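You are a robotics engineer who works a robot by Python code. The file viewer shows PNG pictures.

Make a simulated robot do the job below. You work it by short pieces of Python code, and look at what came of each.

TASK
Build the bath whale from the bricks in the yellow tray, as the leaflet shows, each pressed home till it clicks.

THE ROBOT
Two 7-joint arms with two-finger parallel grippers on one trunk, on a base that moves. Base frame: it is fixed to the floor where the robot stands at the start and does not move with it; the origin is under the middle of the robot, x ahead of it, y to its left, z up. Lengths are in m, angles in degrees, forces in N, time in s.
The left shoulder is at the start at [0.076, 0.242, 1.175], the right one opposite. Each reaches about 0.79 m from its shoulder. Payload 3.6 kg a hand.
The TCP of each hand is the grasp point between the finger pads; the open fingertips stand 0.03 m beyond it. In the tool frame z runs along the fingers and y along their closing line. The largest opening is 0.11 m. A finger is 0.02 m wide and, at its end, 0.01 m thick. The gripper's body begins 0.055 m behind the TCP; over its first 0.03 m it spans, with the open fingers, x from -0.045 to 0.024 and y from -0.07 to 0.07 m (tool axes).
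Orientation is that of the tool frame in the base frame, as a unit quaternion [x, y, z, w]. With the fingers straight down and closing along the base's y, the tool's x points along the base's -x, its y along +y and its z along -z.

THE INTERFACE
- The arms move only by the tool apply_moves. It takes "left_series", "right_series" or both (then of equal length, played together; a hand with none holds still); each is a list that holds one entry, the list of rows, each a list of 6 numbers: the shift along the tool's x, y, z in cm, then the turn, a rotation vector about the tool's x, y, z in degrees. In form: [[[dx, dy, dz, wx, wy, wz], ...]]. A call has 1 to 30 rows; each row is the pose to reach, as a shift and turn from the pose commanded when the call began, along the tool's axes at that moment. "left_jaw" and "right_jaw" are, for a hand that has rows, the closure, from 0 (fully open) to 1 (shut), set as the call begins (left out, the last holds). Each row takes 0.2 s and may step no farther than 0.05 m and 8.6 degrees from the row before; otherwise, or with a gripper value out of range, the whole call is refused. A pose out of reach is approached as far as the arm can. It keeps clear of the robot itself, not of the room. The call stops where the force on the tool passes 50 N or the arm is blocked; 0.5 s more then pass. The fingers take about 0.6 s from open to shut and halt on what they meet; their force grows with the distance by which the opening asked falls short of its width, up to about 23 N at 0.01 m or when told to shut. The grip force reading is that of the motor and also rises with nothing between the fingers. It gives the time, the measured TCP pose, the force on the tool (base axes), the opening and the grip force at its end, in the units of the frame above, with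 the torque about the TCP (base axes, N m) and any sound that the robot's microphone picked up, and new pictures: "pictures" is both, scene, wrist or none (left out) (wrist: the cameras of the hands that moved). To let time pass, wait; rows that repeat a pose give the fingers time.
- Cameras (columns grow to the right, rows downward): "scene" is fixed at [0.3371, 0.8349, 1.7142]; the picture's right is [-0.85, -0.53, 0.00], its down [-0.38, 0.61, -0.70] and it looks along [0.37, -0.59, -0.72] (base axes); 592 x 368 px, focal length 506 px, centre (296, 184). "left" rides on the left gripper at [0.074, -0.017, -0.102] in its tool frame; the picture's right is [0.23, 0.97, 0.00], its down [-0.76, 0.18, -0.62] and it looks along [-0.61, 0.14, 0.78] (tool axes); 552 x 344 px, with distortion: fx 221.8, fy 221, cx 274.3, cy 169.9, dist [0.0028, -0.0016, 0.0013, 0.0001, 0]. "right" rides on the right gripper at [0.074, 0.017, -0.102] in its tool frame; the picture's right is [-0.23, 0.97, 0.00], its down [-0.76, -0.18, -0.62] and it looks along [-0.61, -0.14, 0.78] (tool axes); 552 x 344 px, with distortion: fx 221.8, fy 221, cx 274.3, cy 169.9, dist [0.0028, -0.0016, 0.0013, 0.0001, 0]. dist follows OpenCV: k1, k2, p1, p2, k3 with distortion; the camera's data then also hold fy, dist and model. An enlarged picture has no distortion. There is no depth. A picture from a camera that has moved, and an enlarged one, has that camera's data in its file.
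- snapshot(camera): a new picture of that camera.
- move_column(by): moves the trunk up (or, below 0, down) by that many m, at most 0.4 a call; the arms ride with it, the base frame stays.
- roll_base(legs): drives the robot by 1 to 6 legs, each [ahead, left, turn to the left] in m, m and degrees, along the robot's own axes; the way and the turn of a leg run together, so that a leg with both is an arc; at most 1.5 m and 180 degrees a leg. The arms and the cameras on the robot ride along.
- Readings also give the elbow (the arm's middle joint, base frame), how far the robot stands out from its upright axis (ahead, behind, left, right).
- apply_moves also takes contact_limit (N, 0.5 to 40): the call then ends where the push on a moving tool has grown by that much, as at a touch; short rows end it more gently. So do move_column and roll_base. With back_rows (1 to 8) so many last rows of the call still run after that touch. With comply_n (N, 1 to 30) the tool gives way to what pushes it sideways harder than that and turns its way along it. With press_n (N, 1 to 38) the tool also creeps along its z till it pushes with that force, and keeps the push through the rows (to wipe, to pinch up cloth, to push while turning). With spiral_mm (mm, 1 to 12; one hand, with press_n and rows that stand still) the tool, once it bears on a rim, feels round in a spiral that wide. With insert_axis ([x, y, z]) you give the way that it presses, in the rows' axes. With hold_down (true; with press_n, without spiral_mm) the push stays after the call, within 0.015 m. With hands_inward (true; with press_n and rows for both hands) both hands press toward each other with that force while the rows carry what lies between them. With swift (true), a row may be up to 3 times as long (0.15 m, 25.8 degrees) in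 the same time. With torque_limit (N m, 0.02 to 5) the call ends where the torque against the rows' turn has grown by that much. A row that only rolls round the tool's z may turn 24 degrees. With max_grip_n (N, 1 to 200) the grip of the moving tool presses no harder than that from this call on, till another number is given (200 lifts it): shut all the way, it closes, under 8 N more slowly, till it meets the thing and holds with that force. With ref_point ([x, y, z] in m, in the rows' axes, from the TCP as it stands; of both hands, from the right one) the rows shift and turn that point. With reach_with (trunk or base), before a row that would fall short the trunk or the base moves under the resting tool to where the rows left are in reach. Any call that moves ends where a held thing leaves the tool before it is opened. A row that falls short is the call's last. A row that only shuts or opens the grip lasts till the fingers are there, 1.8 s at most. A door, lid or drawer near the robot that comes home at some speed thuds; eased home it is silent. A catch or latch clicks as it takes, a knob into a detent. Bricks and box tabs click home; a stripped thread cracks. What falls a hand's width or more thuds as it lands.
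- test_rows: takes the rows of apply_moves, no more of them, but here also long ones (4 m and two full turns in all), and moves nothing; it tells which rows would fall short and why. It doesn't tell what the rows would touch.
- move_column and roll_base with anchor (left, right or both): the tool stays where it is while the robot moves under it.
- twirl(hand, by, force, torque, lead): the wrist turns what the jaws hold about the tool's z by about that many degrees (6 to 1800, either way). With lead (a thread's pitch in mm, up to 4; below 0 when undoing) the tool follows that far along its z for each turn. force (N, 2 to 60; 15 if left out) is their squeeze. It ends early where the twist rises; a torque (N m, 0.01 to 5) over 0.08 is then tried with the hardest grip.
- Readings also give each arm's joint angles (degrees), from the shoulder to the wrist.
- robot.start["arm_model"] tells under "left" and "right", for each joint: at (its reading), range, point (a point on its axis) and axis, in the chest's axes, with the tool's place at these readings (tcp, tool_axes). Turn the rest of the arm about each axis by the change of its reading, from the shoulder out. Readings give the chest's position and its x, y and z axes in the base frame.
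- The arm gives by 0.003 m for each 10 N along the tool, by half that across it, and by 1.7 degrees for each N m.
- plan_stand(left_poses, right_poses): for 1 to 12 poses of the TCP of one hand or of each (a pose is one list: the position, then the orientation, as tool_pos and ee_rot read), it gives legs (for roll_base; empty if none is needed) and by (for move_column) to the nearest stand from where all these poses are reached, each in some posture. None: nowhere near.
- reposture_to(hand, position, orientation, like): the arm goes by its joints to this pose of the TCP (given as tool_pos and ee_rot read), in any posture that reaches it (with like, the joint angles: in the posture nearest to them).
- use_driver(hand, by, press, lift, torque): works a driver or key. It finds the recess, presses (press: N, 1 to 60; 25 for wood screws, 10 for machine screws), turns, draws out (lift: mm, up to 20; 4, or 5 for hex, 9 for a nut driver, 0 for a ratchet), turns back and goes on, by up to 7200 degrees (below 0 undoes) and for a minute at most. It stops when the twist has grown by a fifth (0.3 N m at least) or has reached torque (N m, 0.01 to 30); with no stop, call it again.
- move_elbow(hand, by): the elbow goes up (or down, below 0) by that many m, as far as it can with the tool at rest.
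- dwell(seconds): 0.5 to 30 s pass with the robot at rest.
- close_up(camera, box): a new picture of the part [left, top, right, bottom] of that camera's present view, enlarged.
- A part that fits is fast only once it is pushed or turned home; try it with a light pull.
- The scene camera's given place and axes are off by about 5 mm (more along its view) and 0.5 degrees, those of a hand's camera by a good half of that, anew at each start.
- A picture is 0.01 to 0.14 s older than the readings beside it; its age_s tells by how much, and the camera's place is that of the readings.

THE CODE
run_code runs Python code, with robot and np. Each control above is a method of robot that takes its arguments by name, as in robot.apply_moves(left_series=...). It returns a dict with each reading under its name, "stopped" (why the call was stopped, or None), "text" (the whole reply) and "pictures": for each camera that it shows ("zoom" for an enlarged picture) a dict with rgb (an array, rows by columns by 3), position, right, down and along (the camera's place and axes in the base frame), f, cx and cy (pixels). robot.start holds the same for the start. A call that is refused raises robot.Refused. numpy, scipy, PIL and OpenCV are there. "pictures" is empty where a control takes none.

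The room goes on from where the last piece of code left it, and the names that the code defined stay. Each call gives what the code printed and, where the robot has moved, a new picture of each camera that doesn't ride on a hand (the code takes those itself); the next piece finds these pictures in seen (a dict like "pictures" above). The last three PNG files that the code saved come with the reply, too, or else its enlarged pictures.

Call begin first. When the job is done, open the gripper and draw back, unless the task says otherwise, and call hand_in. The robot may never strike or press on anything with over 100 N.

Request:
begin()

```text
The code runs in /workdir/runs/start0.
time_s: 0.0
left_tool_pos: [0.3302, 0.2862, 1.1319]
left_ee_rot: [-0.001, 1.0, -0.001, 0.002]
left_ft_force: [-0.3, 0.3, -0.2]
left_ft_torque: [-0.01, -0.05, -0.02]
left_grip_width: 0.1099
left_grip_force: 0.0
left_joint angles: [127.7, 65.4, -89.8, 130.7, 162.8, -128.8, 114.4]
left_elbow: [0.2146, 0.5141, 1.2514]
right_tool_pos: [0.4075, -0.0098, 1.1536]
right_ee_rot: [0.001, 1.0, -0.001, 0.0]
right_ft_force: [1.1, 0.9, 0.3]
right_ft_torque: [0.02, -0.02, 0.03]
right_grip_width: 0.1102
right_grip_force: 0.0
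right_joint angles: [127.8, 18.3, -94.3, 99.0, -96.8, 109.4, -135.4]
right_elbow: [0.342, -0.3112, 1.3219]
trunk travel left (down, up): [-0.291, 0.472]
robot x, y, heading: [-0.0028, 0.0003, -0.2]
stands out: [0.467, 0.273, 0.597, 0.346]
chest position: [0.0447, 0.0203, 1.1804]
chest axes: [[0.9893, -0.0026, -0.1462], [0.0001, 0.9999, -0.0169], [0.1462, 0.0167, 0.9891]]
at 0 s; pictures: scene
```

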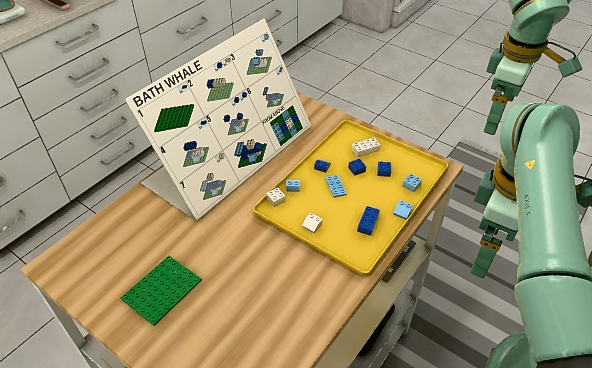

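```python
from PIL import Image
import cv2
print(robot.start.keys())
print(robot.start['arm_model'])
r=robot.close_up(camera='scene', box=[120,10,320,225])
print(r['text'])
z=r['pictures']['zoom']; print({k:v for k,v in z.items() if k!='rgb'}, z['rgb'].shape)
Image.fromarray(z['rgb']).save('a.png')
r=robot.close_up(camera='scene', box=[240,110,460,280])
Image.fromarray(r['pictures']['zoom']['rgb']).save('b.png')
r=robot.close_up(camera='scene', box=[110,240,220,335])
Image.fromarray(r['pictures']['zoom']['rgb']).save('c.png')
```

```text
dict_keys(['stopped', 'text', 'time_s', 'left_tool_pos', 'left_ee_rot', 'left_ft_force', 'left_ft_torque', 'left_grip_width', 'left_grip_force', 'left_joint angles', 'left_elbow', 'right_tool_pos', 'right_ee_rot', 'right_ft_force', 'right_ft_torque', 'right_grip_width', 'right_grip_force', 'right_joint angles', 'right_elbow', 'trunk travel left (down, up)', 'robot x, y, heading', 'stands out', 'chest position', 'chest axes', 'pictures', 'arm_model'])
{'left': {'at': [127.65, 65.44, -89.8, 130.72, 162.83, -128.78, 114.37], 'range': [[-66.0, 170.0], [-23.0, 147.0], [-147.0, 147.0], [2.0, 144.0], [-164.0, 164.0], [-164.0, 164.0], [-172.0, 172.0]], 'point': [[0.0306, 0.1538, 0.0021], [0.0304, 0.2218, 0.0032], [0.0612, 0.3066, 0.0281], [0.1542, 0.4922, 0.1021], [0.2061, 0.4201, 0.1404], [0.2715, 0.2416, 0.1873], [0.2792, 0.2434, 0.1328]], 'axis': [[0.0025, -0.9999, -0.0167], [-0.6036, -0.0148, 0.7972], [-0.3291, -0.906, -0.266], [0.606, 0.0134, -0.7953], [-0.3341, 0.9117, -0.2392], [-0.853, 0.34, 0.396], [-0.1398, -0.0323, 0.9897]], 'slides': [False, False, False, False, False, False, False], 'tcp': [0.298, 0.2477, -0.0008], 'tool_axes': [[-0.9902, -0.0013, -0.1399], [-0.0058, 0.9995, 0.0318], [0.1398, 0.0323, -0.9897]]}, 'right': {'at': [127.85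, 18.28, -94.33, 98.97, -96.78, 109.4, -135.44], 'range': [[-66.0, 170.0], [-23.0, 147.0], [-147.0, 147.0], [2.0, 144.0], [-164.0, 164.0], [-164.0, 164.0], [-172.0, 172.0]], 'point': [[0.0314, -0.1935, -0.0037], [0.0316, -0.2615, -0.0048], [0.1024, -0.2916, 0.0485], [0.276, -0.3342, 0.1774], [0.3148, -0.2485, 0.1995], [0.3482, -0.0558, 0.2102], [0.3558, -0.0541, 0.1558]], 'axis': [[0.0025, -0.9999, -0.0167], [0.6063, 0.0148, -0.7951], [0.7559, -0.3213, 0.5704], [-0.5859, 0.0567, 0.8084], [0.1707, 0.9838, 0.0547], [-0.5359, 0.6325, -0.5592], [0.1377, 0.0322, -0.99]], 'slides': [False, False, False, False, False, False, False], 'tcp': [0.3744, -0.0497, 0.0221], 'tool_axes': [[-0.9905, -0.0005, -0.1377], [-0.0049, 0.9995, 0.0319], [0.1377, 0.0322, -0.99]]}}
1.71 times; it has an f, cx and cy of its own
{'position': array([0.3371, 0.8349, 1.7142]), 'right': array([-0.8507, -0.5257,  0.    ]), 'down': array([-0.3762,  0.6089, -0.6983]), 'along': array([ 0.3671, -0.5941, -0.7158]), 'f': 865.3, 'cx': 426.1, 'cy': 297.8, 'age_s': 0.03} (368, 592, 3)
at 0 s; pictures: a.png, b.png, c.png
```

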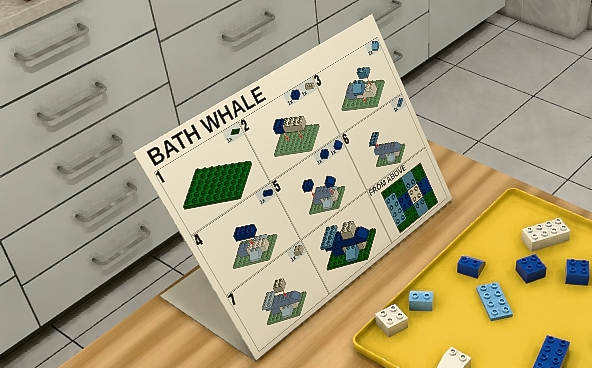

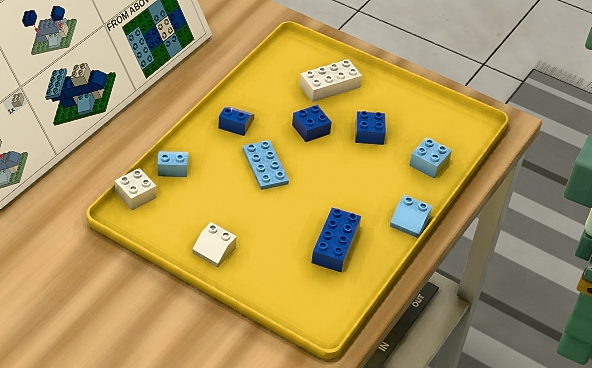

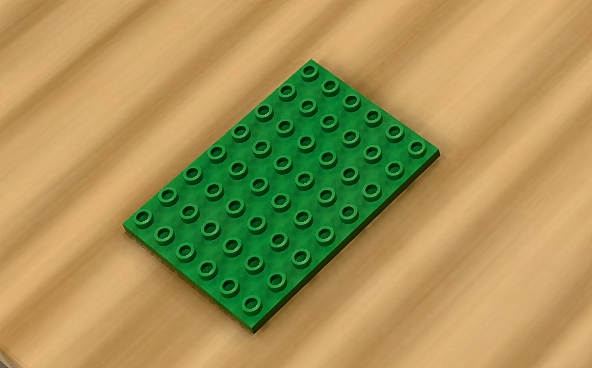

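```python
def zoom(cam, box, name=None, up=1):
    r=robot.close_up(camera=cam, box=box)
    z=r['pictures']['zoom']
    if name:
        im=Image.fromarray(z['rgb'])
        if up!=1: im=im.resize((int(im.width*up),int(im.height*up)),Image.LANCZOS)
        im.save(name)
    return z
zoom('scene',[190,50,280,115],'a.png',2)
zoom('scene',[165,115,255,180],'b.png',2)
zoom('scene',[225,105,315,170],'c.png',2)
```

```text
at 0 s; pictures: a.png, b.png, c.png
```

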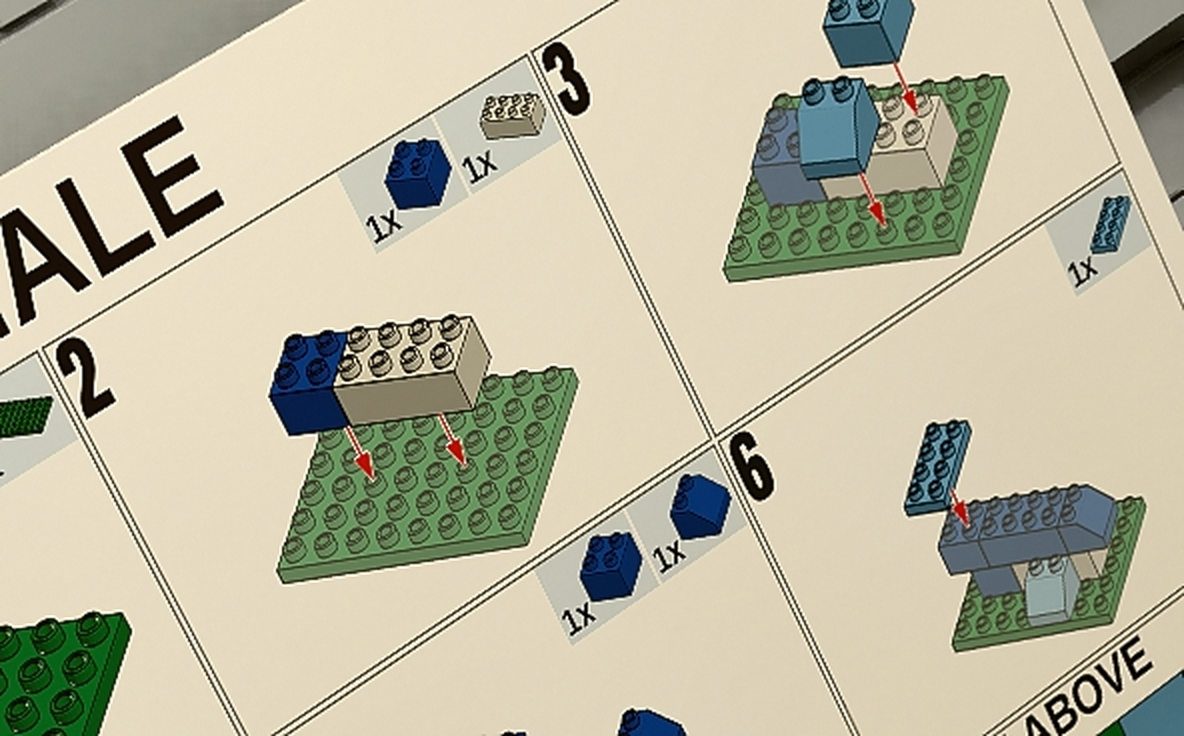

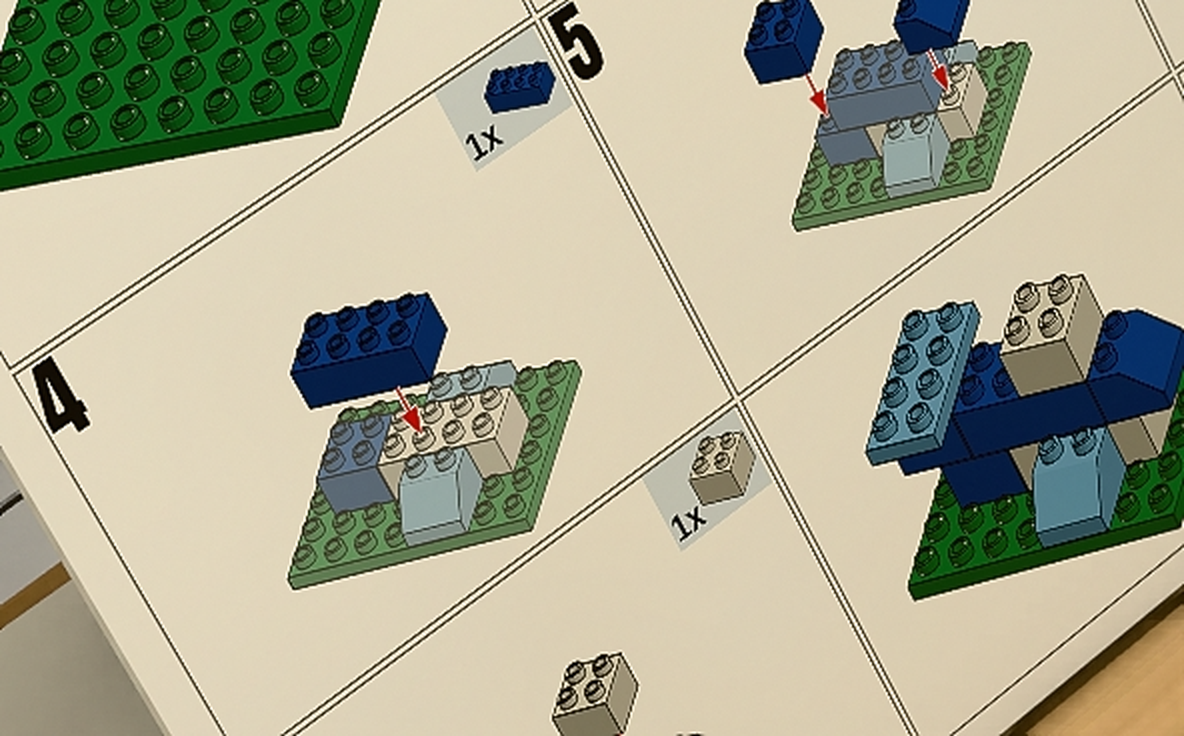

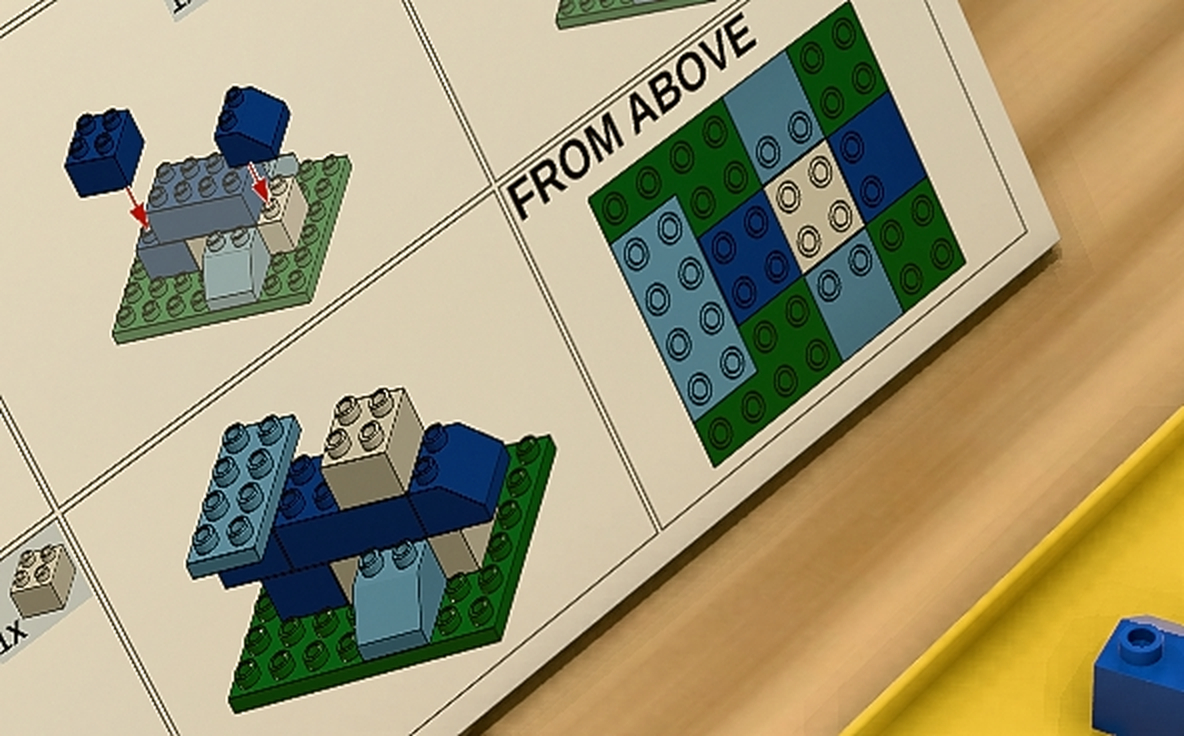

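```python
zoom('scene',[225,25,295,85],'a.png',2)
zoom('scene',[180,155,255,210],'b.png',2)
zoom('scene',[215,75,295,140],'c.png',2)
```

```text
at 0 s; pictures: a.png, b.png, c.png
```

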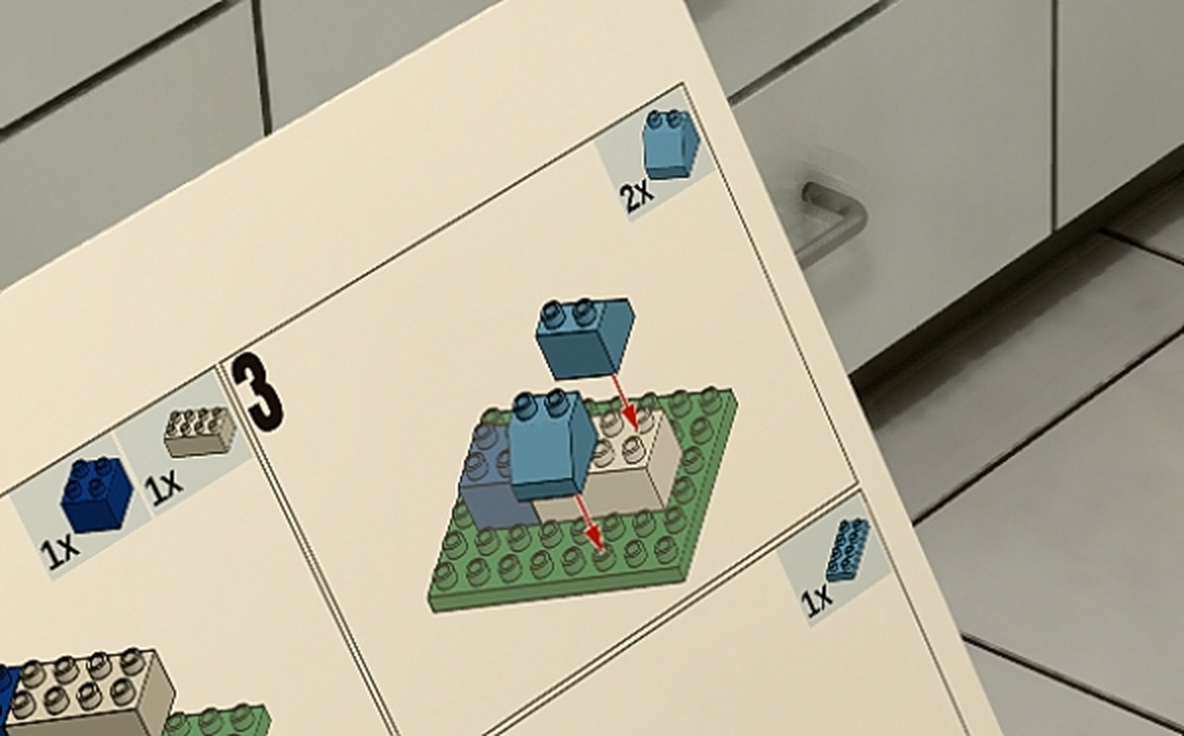

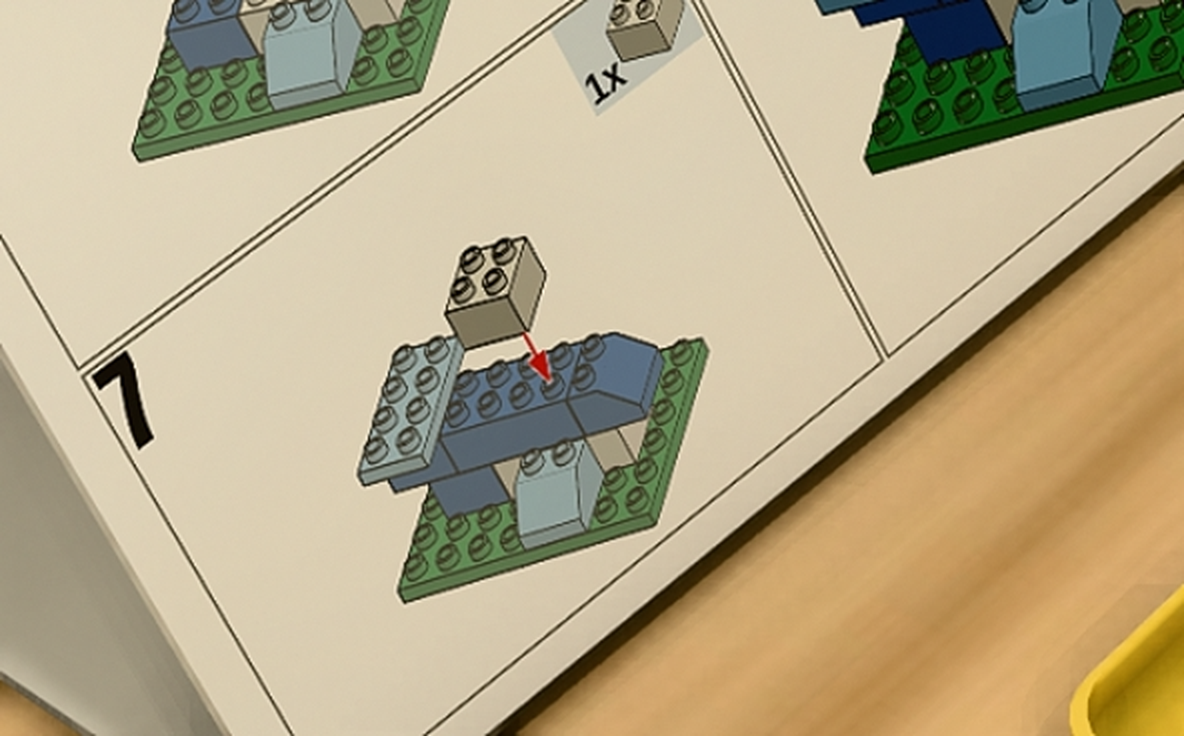

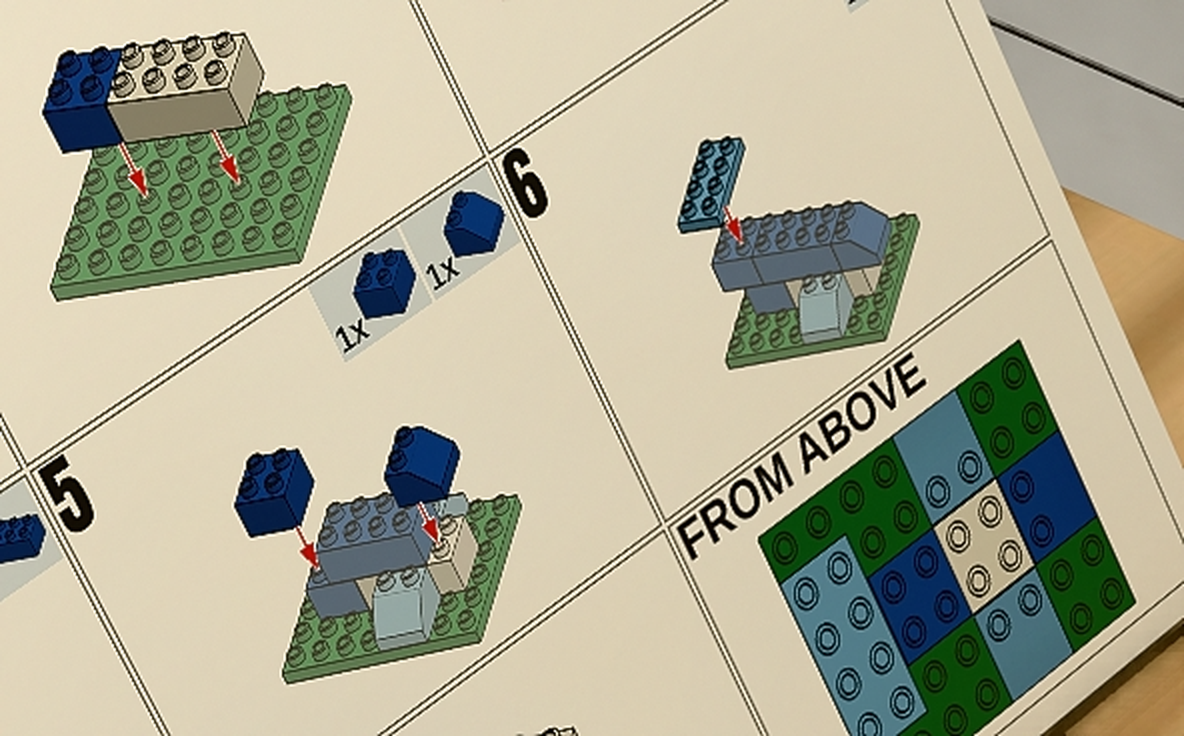

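```python
from scipy.spatial.transform import Rotation as Rot
from scipy.optimize import least_squares
np.set_printoptions(precision=4,suppress=True,linewidth=150)
def ray(p,u,v):
    if 'dist' in p and p.get('dist') is not None:
        K=np.array([[p['f'],0,p['cx']],[0,p.get('fy',p['f']),p['cy']],[0,0,1.]])
        x,y=cv2.undistortPoints(np.array([[[u,v]]],float),K,np.array(p['dist'],float))[0,0]
    else:
        x=(u-p['cx'])/p['f']; y=(v-p['cy'])/p.get('fy',p['f'])
    d=np.array(p['along'])+x*np.array(p['right'])+y*np.array(p['down'])
    return np.array(p['position']),d/np.linalg.norm(d)
def onz(p,u,v,z):
    o,d=ray(p,u,v); return o+d*(z-o[2])/d[2]
def proj(p,P):
    P=np.atleast_2d(P)-np.array(p['position'])
    c=np.stack([P@np.array(p['right']),P@np.array(p['down']),P@np.array(p['along'])],1)
    if p.get('dist') is not None:
        K=np.array([[p['f'],0,p['cx']],[0,p.get('fy',p['f']),p['cy']],[0,0,1.]])
        return cv2.projectPoints(c,np.zeros(3),np.zeros(3),K,np.array(p['dist'],float))[0][:,0]
    return np.stack([p['cx']+p['f']*c[:,0]/c[:,2],p['cy']+p.get('fy',p['f'])*c[:,1]/c[:,2]],1)
zp=zoom('scene',[110,240,220,335])
uv=[(310,69),(417,147),(252,303),(143,216)]
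for z in [0.7,0.75,0.8,0.85,0.9,0.95,1.0]:
    P=np.array([onz(zp,u,v,z) for u,v in uv])
    print(z,[round(np.linalg.norm(P[i]-P[(i+1)%4]),4) for i in range(4)],P.mean(0))
sc=robot.snapshot(camera='scene')['pictures']['scene']
print({k:v for k,v in sc.items() if k!='rgb'})
for cam in ['left','right']:
    p=robot.snapshot(camera=cam)['pictures'][cam]
    print({k:v for k,v in p.items() if k!='rgb'})
    Image.fromarray(p['rgb']).save(cam+'.png')
```

```text
0.7 [np.float64(0.0957), np.float64(0.133), np.float64(0.0954), np.float64(0.1339)] [0.9488 0.444  0.7   ]
0.75 [np.float64(0.091), np.float64(0.1264), np.float64(0.0907), np.float64(0.1273)] [0.9186 0.4633 0.75  ]
0.8 [np.float64(0.0863), np.float64(0.1198), np.float64(0.086), np.float64(0.1207)] [0.8884 0.4825 0.8   ]
0.85 [np.float64(0.0816), np.float64(0.1133), np.float64(0.0813), np.float64(0.1141)] [0.8583 0.5018 0.85  ]
0.9 [np.float64(0.0768), np.float64(0.1067), np.float64(0.0766), np.float64(0.1075)] [0.8281 0.5211 0.9   ]
0.95 [np.float64(0.0721), np.float64(0.1002), np.float64(0.0719), np.float64(0.1009)] [0.798  0.5403 0.95  ]
1.0 [np.float64(0.0674), np.float64(0.0936), np.float64(0.0672), np.float64(0.0943)] [0.7678 0.5596 1.    ]
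{'position': array([0.3371, 0.8349, 1.7142]), 'right': array([-0.8507, -0.5257,  0.    ]), 'down': array([-0.3762,  0.6089, -0.6983]), 'along': array([ 0.3671, -0.5941, -0.7158]), 'f': 505.5, 'cx': 296.0, 'cy': 184.0, 'age_s': 0.03}
{'position': array([0.2549, 0.2692, 1.2365]), 'right': array([-0.2286,  0.9735, -0.002 ]), 'down': array([0.7596, 0.1797, 0.6251]), 'along': array([ 0.6089,  0.1413, -0.7805]), 'f': 221.8, 'cx': 274.3, 'cy': 169.9, 'fy': 221.0, 'dist': array([ 0.0028, -0.0016,  0.0013,  0.0001,  0.    ]), 'model': 'radial', 'age_s': 0.024}
{'position': array([0.3353, 0.0062, 1.2571]), 'right': array([ 0.2268,  0.974 , -0.0026]), 'down': array([ 0.761 , -0.1756,  0.6246]), 'along': array([ 0.6078, -0.1436, -0.781 ]), 'f': 221.8, 'cx': 274.3, 'cy': 169.9, 'fy': 221.0, 'dist': array([ 0.0028, -0.0016,  0.0013,  0.0001,  0.    ]), 'model': 'radial', 'age_s': 0.015}
at 0 s; pictures: left.png, right.png
```

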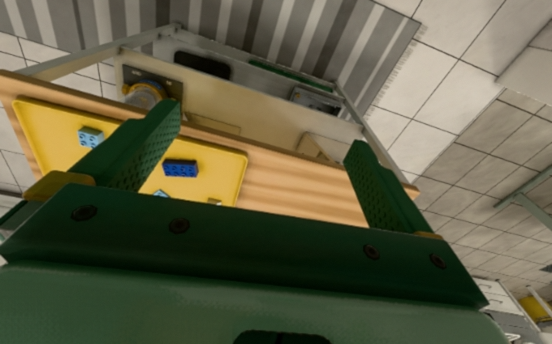

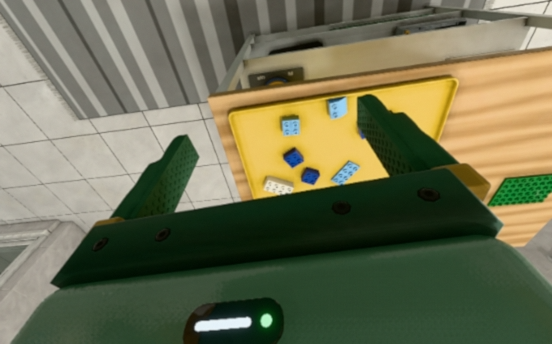

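```python
for n,(u,v) in dict(tab_FL=(22,268),tab_NR=(463,165),tab_near=(310,367),tab_far=(300,95),tab_L=(128,367),leaf_a=(196,220),leaf_b=(311,126),leaf_back=(141,183)).items():
    print(n,onz(sc,u,v,0.85))
for n,(u,v) in dict(t1=(253,210),t2=(345,119),t3=(450,163),t4=(368,276)).items():
    print(n,onz(sc,u,v,0.86))
B0=dict(w24=(366,145),db_slope=(322,164),db22a=(357,165),db22b=(384,167),lb22=(412,181),lb_slopeA=(403,208),db24=(369,218),w_slope=(312,221),lb_plate=(336,185),lb_slopeB=(293,184),w22=(276,195))
for n,(u,v) in B0.items(): print(n,onz(sc,u,v,0.872))
print(np.array([onz(zp,u,v,0.861) for u,v in uv]))
zoom('scene',[255,150,345,240],'a.png',2)
zoom('scene',[335,130,430,200],'b.png',2)
zoom('scene',[345,170,440,240],'c.png',2)
```

```text
tab_FL [1.1326 0.6188 0.85  ]
tab_NR [ 0.4627 -0.156   0.85  ]
tab_near [0.5221 0.4885 0.85  ]
tab_far [ 0.959  -0.1935  0.85  ]
tab_L [0.7954 0.6574 0.85  ]
leaf_a [0.9113 0.3306 0.85  ]
leaf_b [ 0.8605 -0.089   0.85  ]
leaf_back [1.0976 0.3098 0.85  ]
t1 [0.8145 0.2462 0.86  ]
t2 [ 0.7915 -0.1521  0.86  ]
t3 [ 0.4908 -0.1347  0.86  ]
t4 [0.5169 0.2693 0.86  ]
w24 [ 0.6912 -0.0734  0.872 ]
db_slope [0.751  0.0453 0.872 ]
db22a [0.6774 0.0039 0.872 ]
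db22b [ 0.6189 -0.0241  0.872 ]
lb22 [ 0.5432 -0.0152  0.872 ]
lb_slopeA [0.5273 0.0742 0.872 ]
db24 [0.5788 0.1403 0.872 ]
w_slope [0.6804 0.2131 0.872 ]
lb_plate [0.6883 0.0898 0.872 ]
lb_slopeB [0.775  0.1396 0.872 ]
w22 [0.7894 0.1897 0.872 ]
[[0.8865 0.446  0.861 ]
 [0.8064 0.4543 0.861 ]
 [0.8169 0.5656 0.861 ]
 [0.8968 0.5582 0.861 ]]
at 0 s; pictures: a.png, b.png, c.png
```

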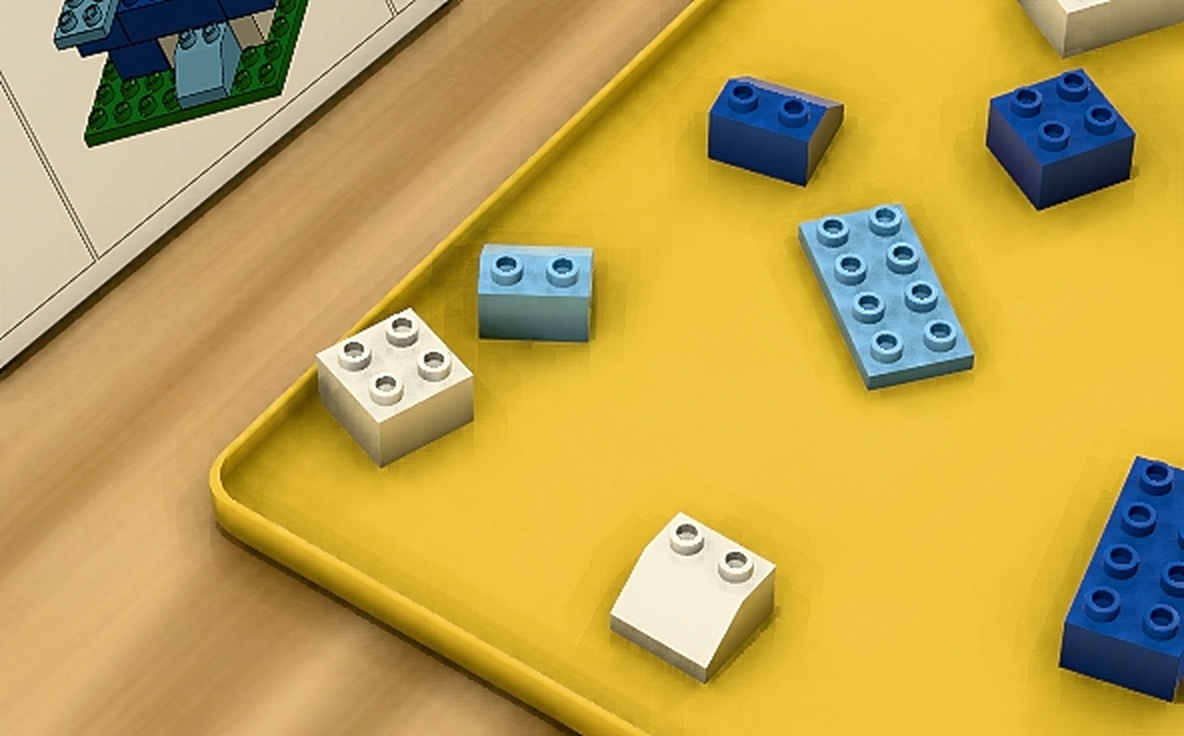

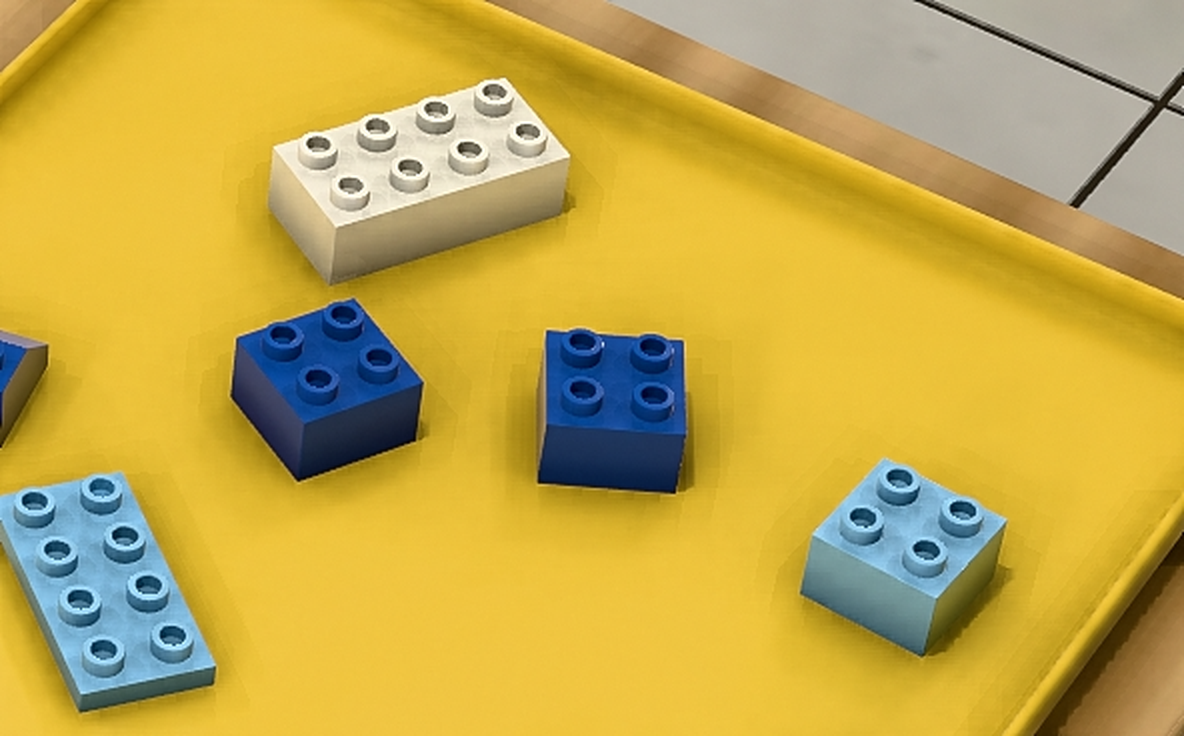

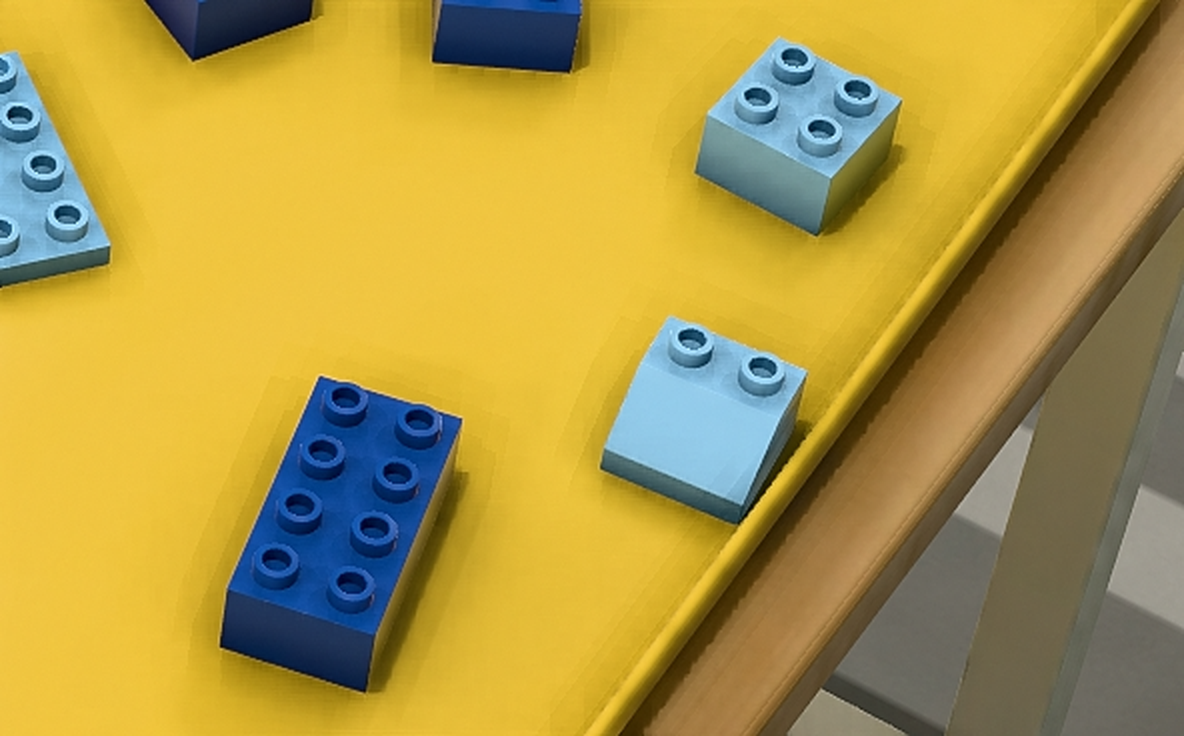

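```python
def Rdown(yaw):
    # yaw 0: tool x = -X base, y = +Y, z down
    return Rot.from_euler('z',yaw,degrees=True)*Rot.from_quat([0,1,0,0])
def pose(p,yaw): return [float(x) for x in p]+[float(x) for x in Rdown(yaw).as_quat()]
import time
sets={
 'plate0':[pose([0.852,0.505,0.895],-5),pose([0.852,0.505,1.0],-5)],
 'plate90':[pose([0.852,0.505,0.895],85),pose([0.852,0.505,1.0],85)],
 'plate-90':[pose([0.852,0.505,0.895],-95),pose([0.852,0.505,1.0],-95)],
 'all':[pose([0.852,0.505,0.895],-5),pose([0.852,0.505,1.0],-5),pose([0.852,0.505,0.895],85),pose([0.852,0.505,0.895],-95),pose([0.69,-0.07,0.89],0),pose([0.75,0.045,0.89],0),pose([0.53,0.07,0.89],0),pose([0.79,0.19,0.89],0)],
}
for k,v in sets.items():
    r=robot.plan_stand(left_poses=v); print(k,r['text'])
```

```text
plate0 legs: [[0.225, 0.225, 0.0], [0.0, 0.0, -15.0]]
by: -0.1
plate90 legs: [[0.225, 0.225, 0.0], [0.0, 0.0, -15.0]]
by: -0.1
plate-90 legs: [[0.225, 0.225, 0.0], [0.0, 0.0, -15.0]]
by: -0.1
all legs: [[0.225, 0.15, 0.0], [0.0, 0.0, -30.0]]
by: 0.0
at 0 s; pictures: scene
```

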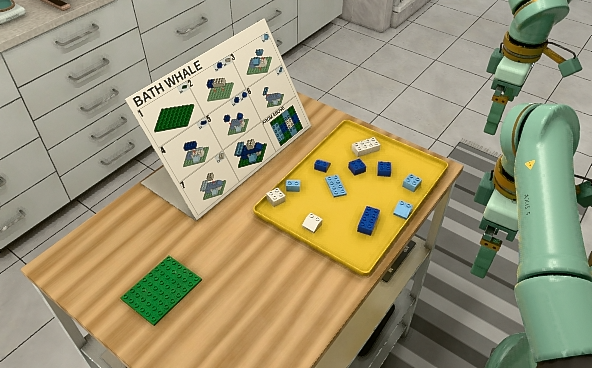

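```python
S={'r':robot.start}
def upd(r):
    S['r']=r; return r
def cur(h):
    r=S['r']; return np.array(r[h+'_tool_pos'],float), Rot.from_quat(r[h+'_ee_rot'])
def rows_to(h,pos,R,step=0.035,astep=7.0,frm=None,nmin=1):
    p0,R0=frm if frm is not None else cur(h)
    d=R0.inv().apply(np.array(pos)-p0); w=(R0.inv()*R).as_rotvec(degrees=True)
    n=max(nmin,int(np.ceil(np.linalg.norm(d)/step)),int(np.ceil(np.linalg.norm(w)/astep)))
    return [[float(x) for x in np.r_[d*100*k/n,w*k/n]] for k in range(1,n+1)]
def brief(r,h):
    p,R=cur(h)
    x=R.apply([-1,0,0]); z=R.apply([0,0,1])
    print(h,'t',r['time_s'],'pos',p,'yaw %.2f'%np.degrees(np.arctan2(x[1],x[0])),'tilt',np.round(np.degrees(z[:2]),2),'F',r[h+'_ft_force'],'T',r[h+'_ft_torque'],'w',r[h+'_grip_width'],'gf',r[h+'_grip_force'],'stop',r['stopped'])
def extra(r):
    keys=['time_s','left_','right_','trunk travel','robot x','stands out','chest ']
    L=[l for l in r['text'].split('\n') if not any(l.startswith(k) for k in keys)]
    if L: print('   >>',' | '.join(L))
def goto(h,pos,R=None,jaw=None,step=0.035,astep=7.0,quiet=False,**kw):
    if R is None: R=cur(h)[1]
    elif not isinstance(R,Rot): R=Rdown(R)
    while True:
        rows=rows_to(h,pos,R,step,astep)
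        last=len(rows)<=30
        a={h+'_series':[rows[:30]]}
        if jaw is not None: a[h+'_jaw']=float(jaw)
        r=upd(robot.apply_moves(**a,**kw))
        if last or r['stopped']: break
    if not quiet or r['stopped']: brief(r,h); extra(r)
    return r
def snap(cam,name=None,up=2):
    p=robot.snapshot(camera=cam)['pictures'][cam]
    if name:
        im=Image.fromarray(p['rgb']); im.resize((int(im.width*up),int(im.height*up)),Image.LANCZOS).save(name)
    return p
p,R=cur('right')
r=goto('right',[0.36,-0.08,1.15],R*Rot.from_euler('y',40,degrees=True))
print(r['text'])
pr=snap('right','a.png')
```

```text
right t 2.5 pos [ 0.3616 -0.0827  1.1481] yaw -0.14 tilt [-36.74   0.04] F [-0.2, 0.0, -0.1] T [0.01, 0.0, 0.03] w 0.1102 gf 0.0 stop None
   >> right joints allow a turn about the tool's z of: [350.0, -10.0]
time_s: 2.5
left_tool_pos: [0.3287, 0.286, 1.1321]
left_ee_rot: [0.0, 1.0, -0.001, 0.002]
left_ft_force: [0.9, -0.4, -0.5]
left_ft_torque: [-0.01, 0.0, -0.02]
left_grip_width: 0.1099
left_grip_force: 0.0
left_joint angles: [127.6, 65.4, -89.7, 131.1, 162.7, -128.5, 114.5]
left_elbow: [0.2128, 0.5131, 1.253]
right_tool_pos: [0.3616, -0.0827, 1.1481]
right_ee_rot: [0.001, 0.94, 0.0, -0.341]
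right_ft_force: [-0.2, 0.0, -0.1]
right_ft_torque: [0.01, 0.0, 0.03]
right_grip_width: 0.1102
right_grip_force: 0.0
right_joint angles: [120.8, 26.3, -99.6, 93.1, -81.1, 132.1, -158.8]
right_elbow: [0.3496, -0.3554, 1.2828]
right joints allow a turn about the tool's z of: [350.0, -10.0]
trunk travel left (down, up): [-0.291, 0.472]
robot x, y, heading: [-0.0029, 0.0003, -0.2]
stands out: [0.544, 0.273, 0.597, 0.4]
chest position: [0.0446, 0.0202, 1.1804]
chest axes: [[0.9893, -0.0027, -0.1462], [0.0003, 0.9999, -0.0168], [0.1462, 0.0166, 0.9891]]
at 3 s; pictures: scene, a.png
```

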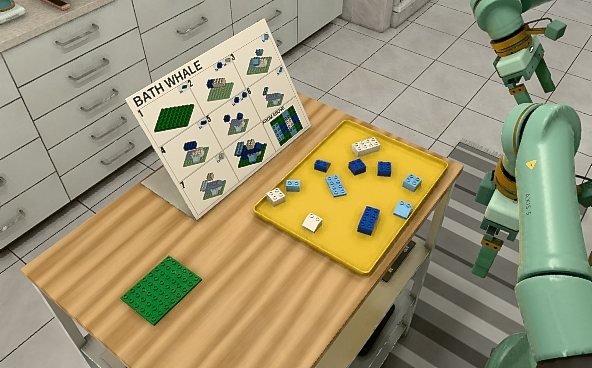

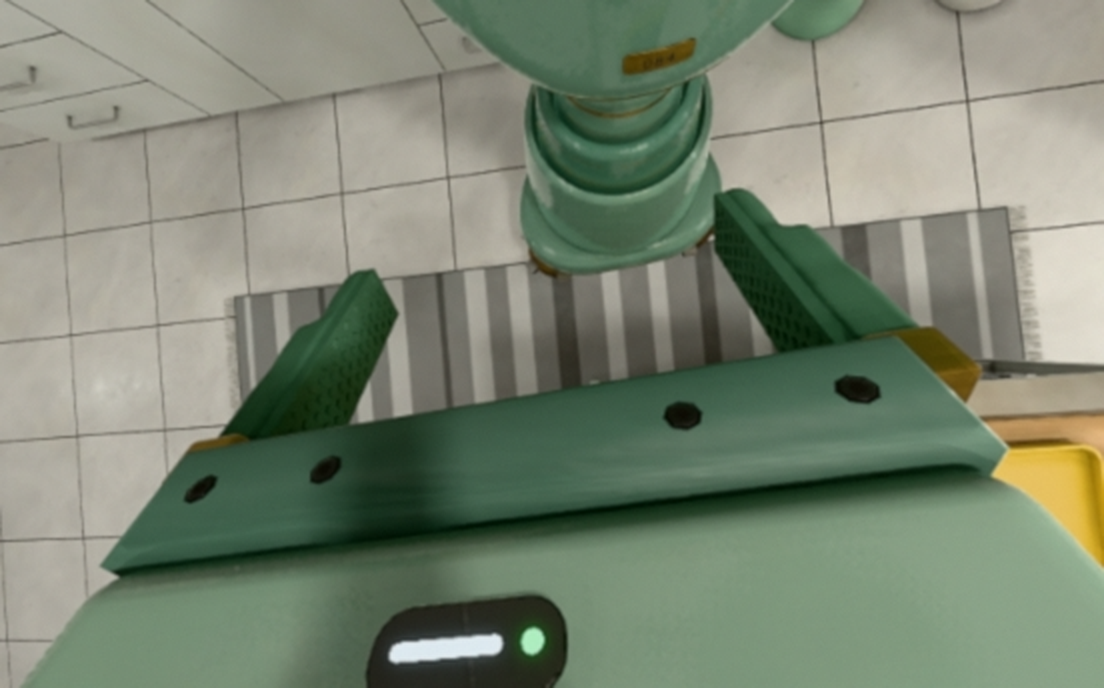

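```python
for n,(u,v) in dict(front=(310,134),wheelR=(272,137),wheelL=(352,123),sideR=(260,105),sideL=(360,92)).items():
    print(n,[onz(pr,u,v,z)[:2] for z in (0.03,0.15,0.25)])
zoom('right',[220,20,400,160],'a.png',2)
pl=snap('left'); zoom('left',[60,10,420,200],'b.png',2)
print(pl['position'])
```

```text
front [array([ 0.163 , -0.0098]), array([ 0.1832, -0.0151]), array([ 0.2001, -0.0195])]
wheelR [array([ 0.1365, -0.2221]), array([ 0.1593, -0.207 ]), array([ 0.1782, -0.1943])]
wheelL [array([0.1496, 0.2205]), array([0.1711, 0.193 ]), array([0.189 , 0.1701])]
sideR [array([-0.0599, -0.2577]), array([-0.0182, -0.239 ]), array([ 0.0166, -0.2235])]
sideL [array([-0.0072,  0.2918]), array([0.0295, 0.2574]), array([0.06  , 0.2288])]
[0.2532 0.2665 1.235 ]
at 3 s; pictures: a.png, b.png
```

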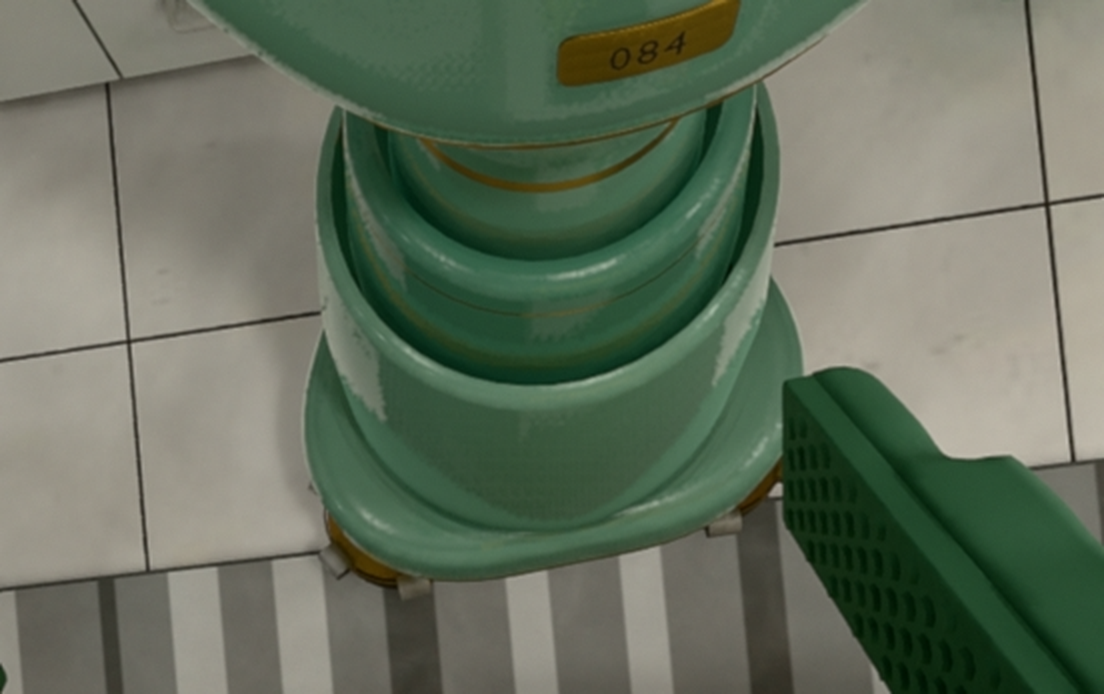

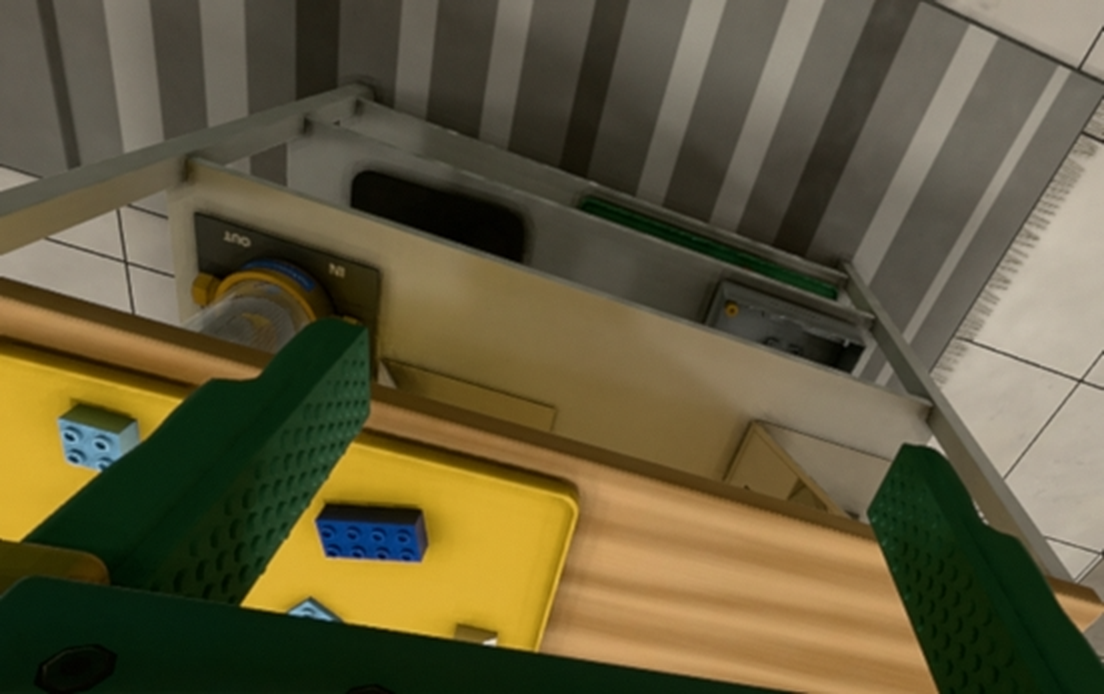

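```python
r=goto('right',[0.40,-0.10,1.15],-20)
r=goto('left',[0.33,0.33,1.15],60)
snap('left','a.png')
pts=[pose([0.852,0.505,0.895],-5),pose([0.852,0.505,1.0],-5),pose([0.852,0.55,0.895],-95),pose([0.852,0.55,1.02],-95),pose([0.69,-0.07,0.89],0),pose([0.75,0.045,0.89],0),pose([0.53,0.07,0.89],0),pose([0.79,0.19,0.89],0)]
print(robot.plan_stand(right_poses=pts)['text'])
```

```text
right t 4.4 pos [ 0.3993 -0.0995  1.1499] yaw -19.92 tilt [0.13 0.09] F [0.2, 0.1, 0.1] T [-0.05, 0.01, 0.04] w 0.1102 gf 0.0 stop None
   >> right joints allow a turn about the tool's z of: [310.0, -50.0]
left t 6.7 pos [0.3302 0.3287 1.1493] yaw 60.00 tilt [-0.21  0.14] F [0.6, 1.2, 0.4] T [-0.02, -0.02, -0.02] w 0.1099 gf 0.1 stop None
   >> left joints allow a turn about the tool's z of: [330.0, -20.0]
legs: [[0.225, 0.45, 0.0], [0.0, 0.0, 30.0]]
by: -0.1
at 7 s; pictures: scene, a.png
```

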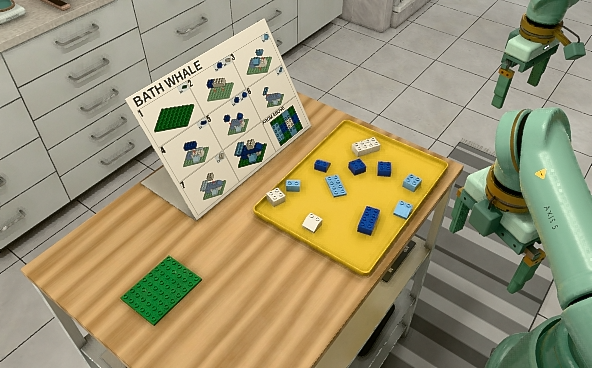

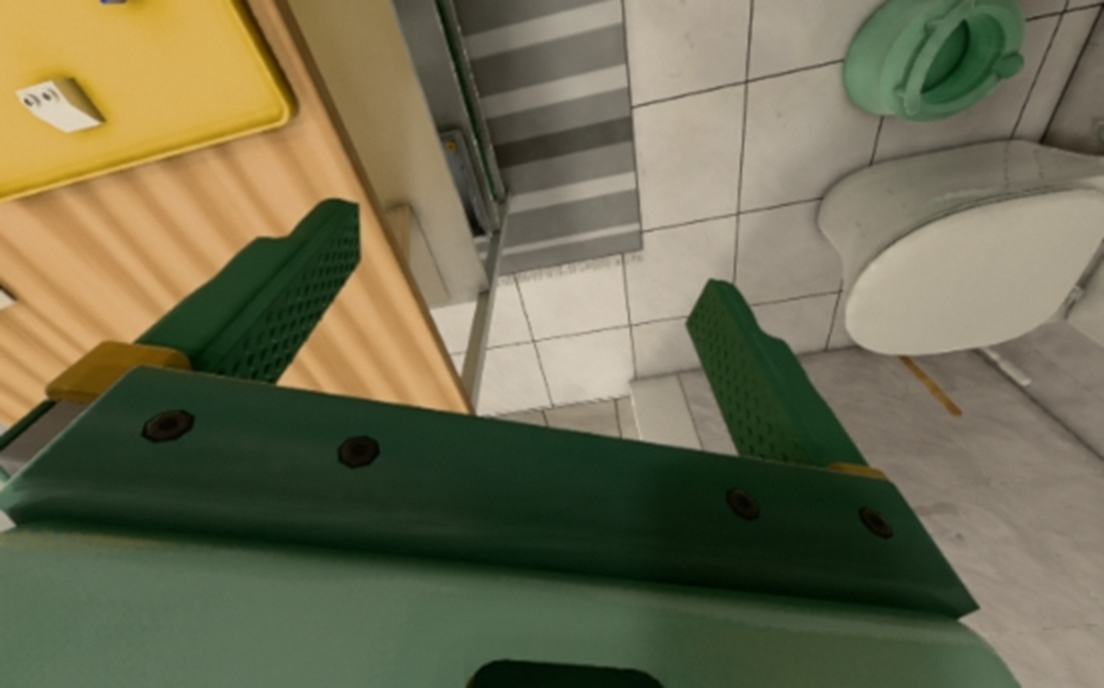

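```python
pl=snap('left')
for n,(u,v,z) in dict(toilet_foot=(410,110,0),lid_front=(423,160,0.42),lid2=(440,125,0.42),potty=(422,40,0),wall=(410,176,0),wall2=(320,190,0),wall3=(250,206,0),rug=(320,125,0),leg=(252,98,0),tab1=(237,206,0.85),tab2=(146,0,0.85)).items():
    print(n,onz(pl,u,v,z))
```

```text
toilet_foot [-0.3062  1.0154  0.    ]
lid_front [-0.1753  1.0412  0.42  ]
lid2 [-0.2235  0.8674  0.42  ]
potty [-0.3366  0.6427  0.    ]
wall [-0.3432  1.5678  0.    ]
wall2 [0.3188 1.5146 0.    ]
wall3 [0.9072 1.5258 0.    ]
rug [0.223  0.9562 0.    ]
leg [0.5673 0.6704 0.    ]
tab1 [0.5353 0.654  0.85  ]
tab2 [0.4876 0.2087 0.85  ]
at 7 s; pictures: none, as the robot has not moved
```

```python
REF={}
for n,(u,v) in B0.items():
    REF[n]=zoom('scene',[u-48,v-30,u+48,v+30])
REF['plate']=zoom('scene',[105,252,217,328])
REF['scene']=snap('scene')
r=goto('left',[0.33,0.29,1.15],0)
r=upd(robot.roll_base(legs=[[0.10,0.42,0],[0.11,0,0],[0,0,25]]))
print(r['text'])
snap('right','a.png')
```

```text
left t 9.7 pos [0.3318 0.2883 1.1493] yaw 0.00 tilt [0.46 0.  ] F [0.0, 0.5, 0.0] T [0.01, -0.02, -0.04] w 0.1099 gf 0.1 stop None
   >> left joints allow a turn about the tool's z of: [270.0, -80.0]
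time_s: 15.4
left_tool_pos: [0.3942, 0.8199, 1.1492]
left_ee_rot: [-0.213, 0.977, 0.002, 0.003]
left_ft_force: [0.2, 0.8, 0.6]
left_ft_torque: [0.02, 0.01, 0.02]
left_grip_width: 0.1099
left_grip_force: 0.1
left_joint angles: [144.3, 66.0, -110.0, 126.0, 159.6, -121.4, 100.3]
left_elbow: [0.1658, 0.9675, 1.2781]
right_tool_pos: [0.6188, 0.4948, 1.1488]
right_ee_rot: [-0.042, 0.999, 0.0, 0.0]
right_ft_force: [0.2, -0.1, 0.0]
right_ft_torque: [0.01, 0.01, 0.0]
right_grip_width: 0.1102
right_grip_force: 0.0
right_joint angles: [127.8, 30.2, -97.1, 106.2, -98.9, 110.9, -121.6]
right_elbow: [0.6611, 0.215, 1.3109]
trunk travel left (down, up): [-0.293, 0.47]
robot x, y, heading: [0.2117, 0.4237, 24.5]
stands out: [0.458, 0.318, 0.585, 0.435]
chest position: [0.2406, 0.4327, 1.1838]
chest axes: [[0.9002, 0.4145, -0.1337], [-0.4182, 0.9083, 0.0002], [0.1215, 0.0557, 0.991]]
at 15 s; pictures: scene, a.png
```

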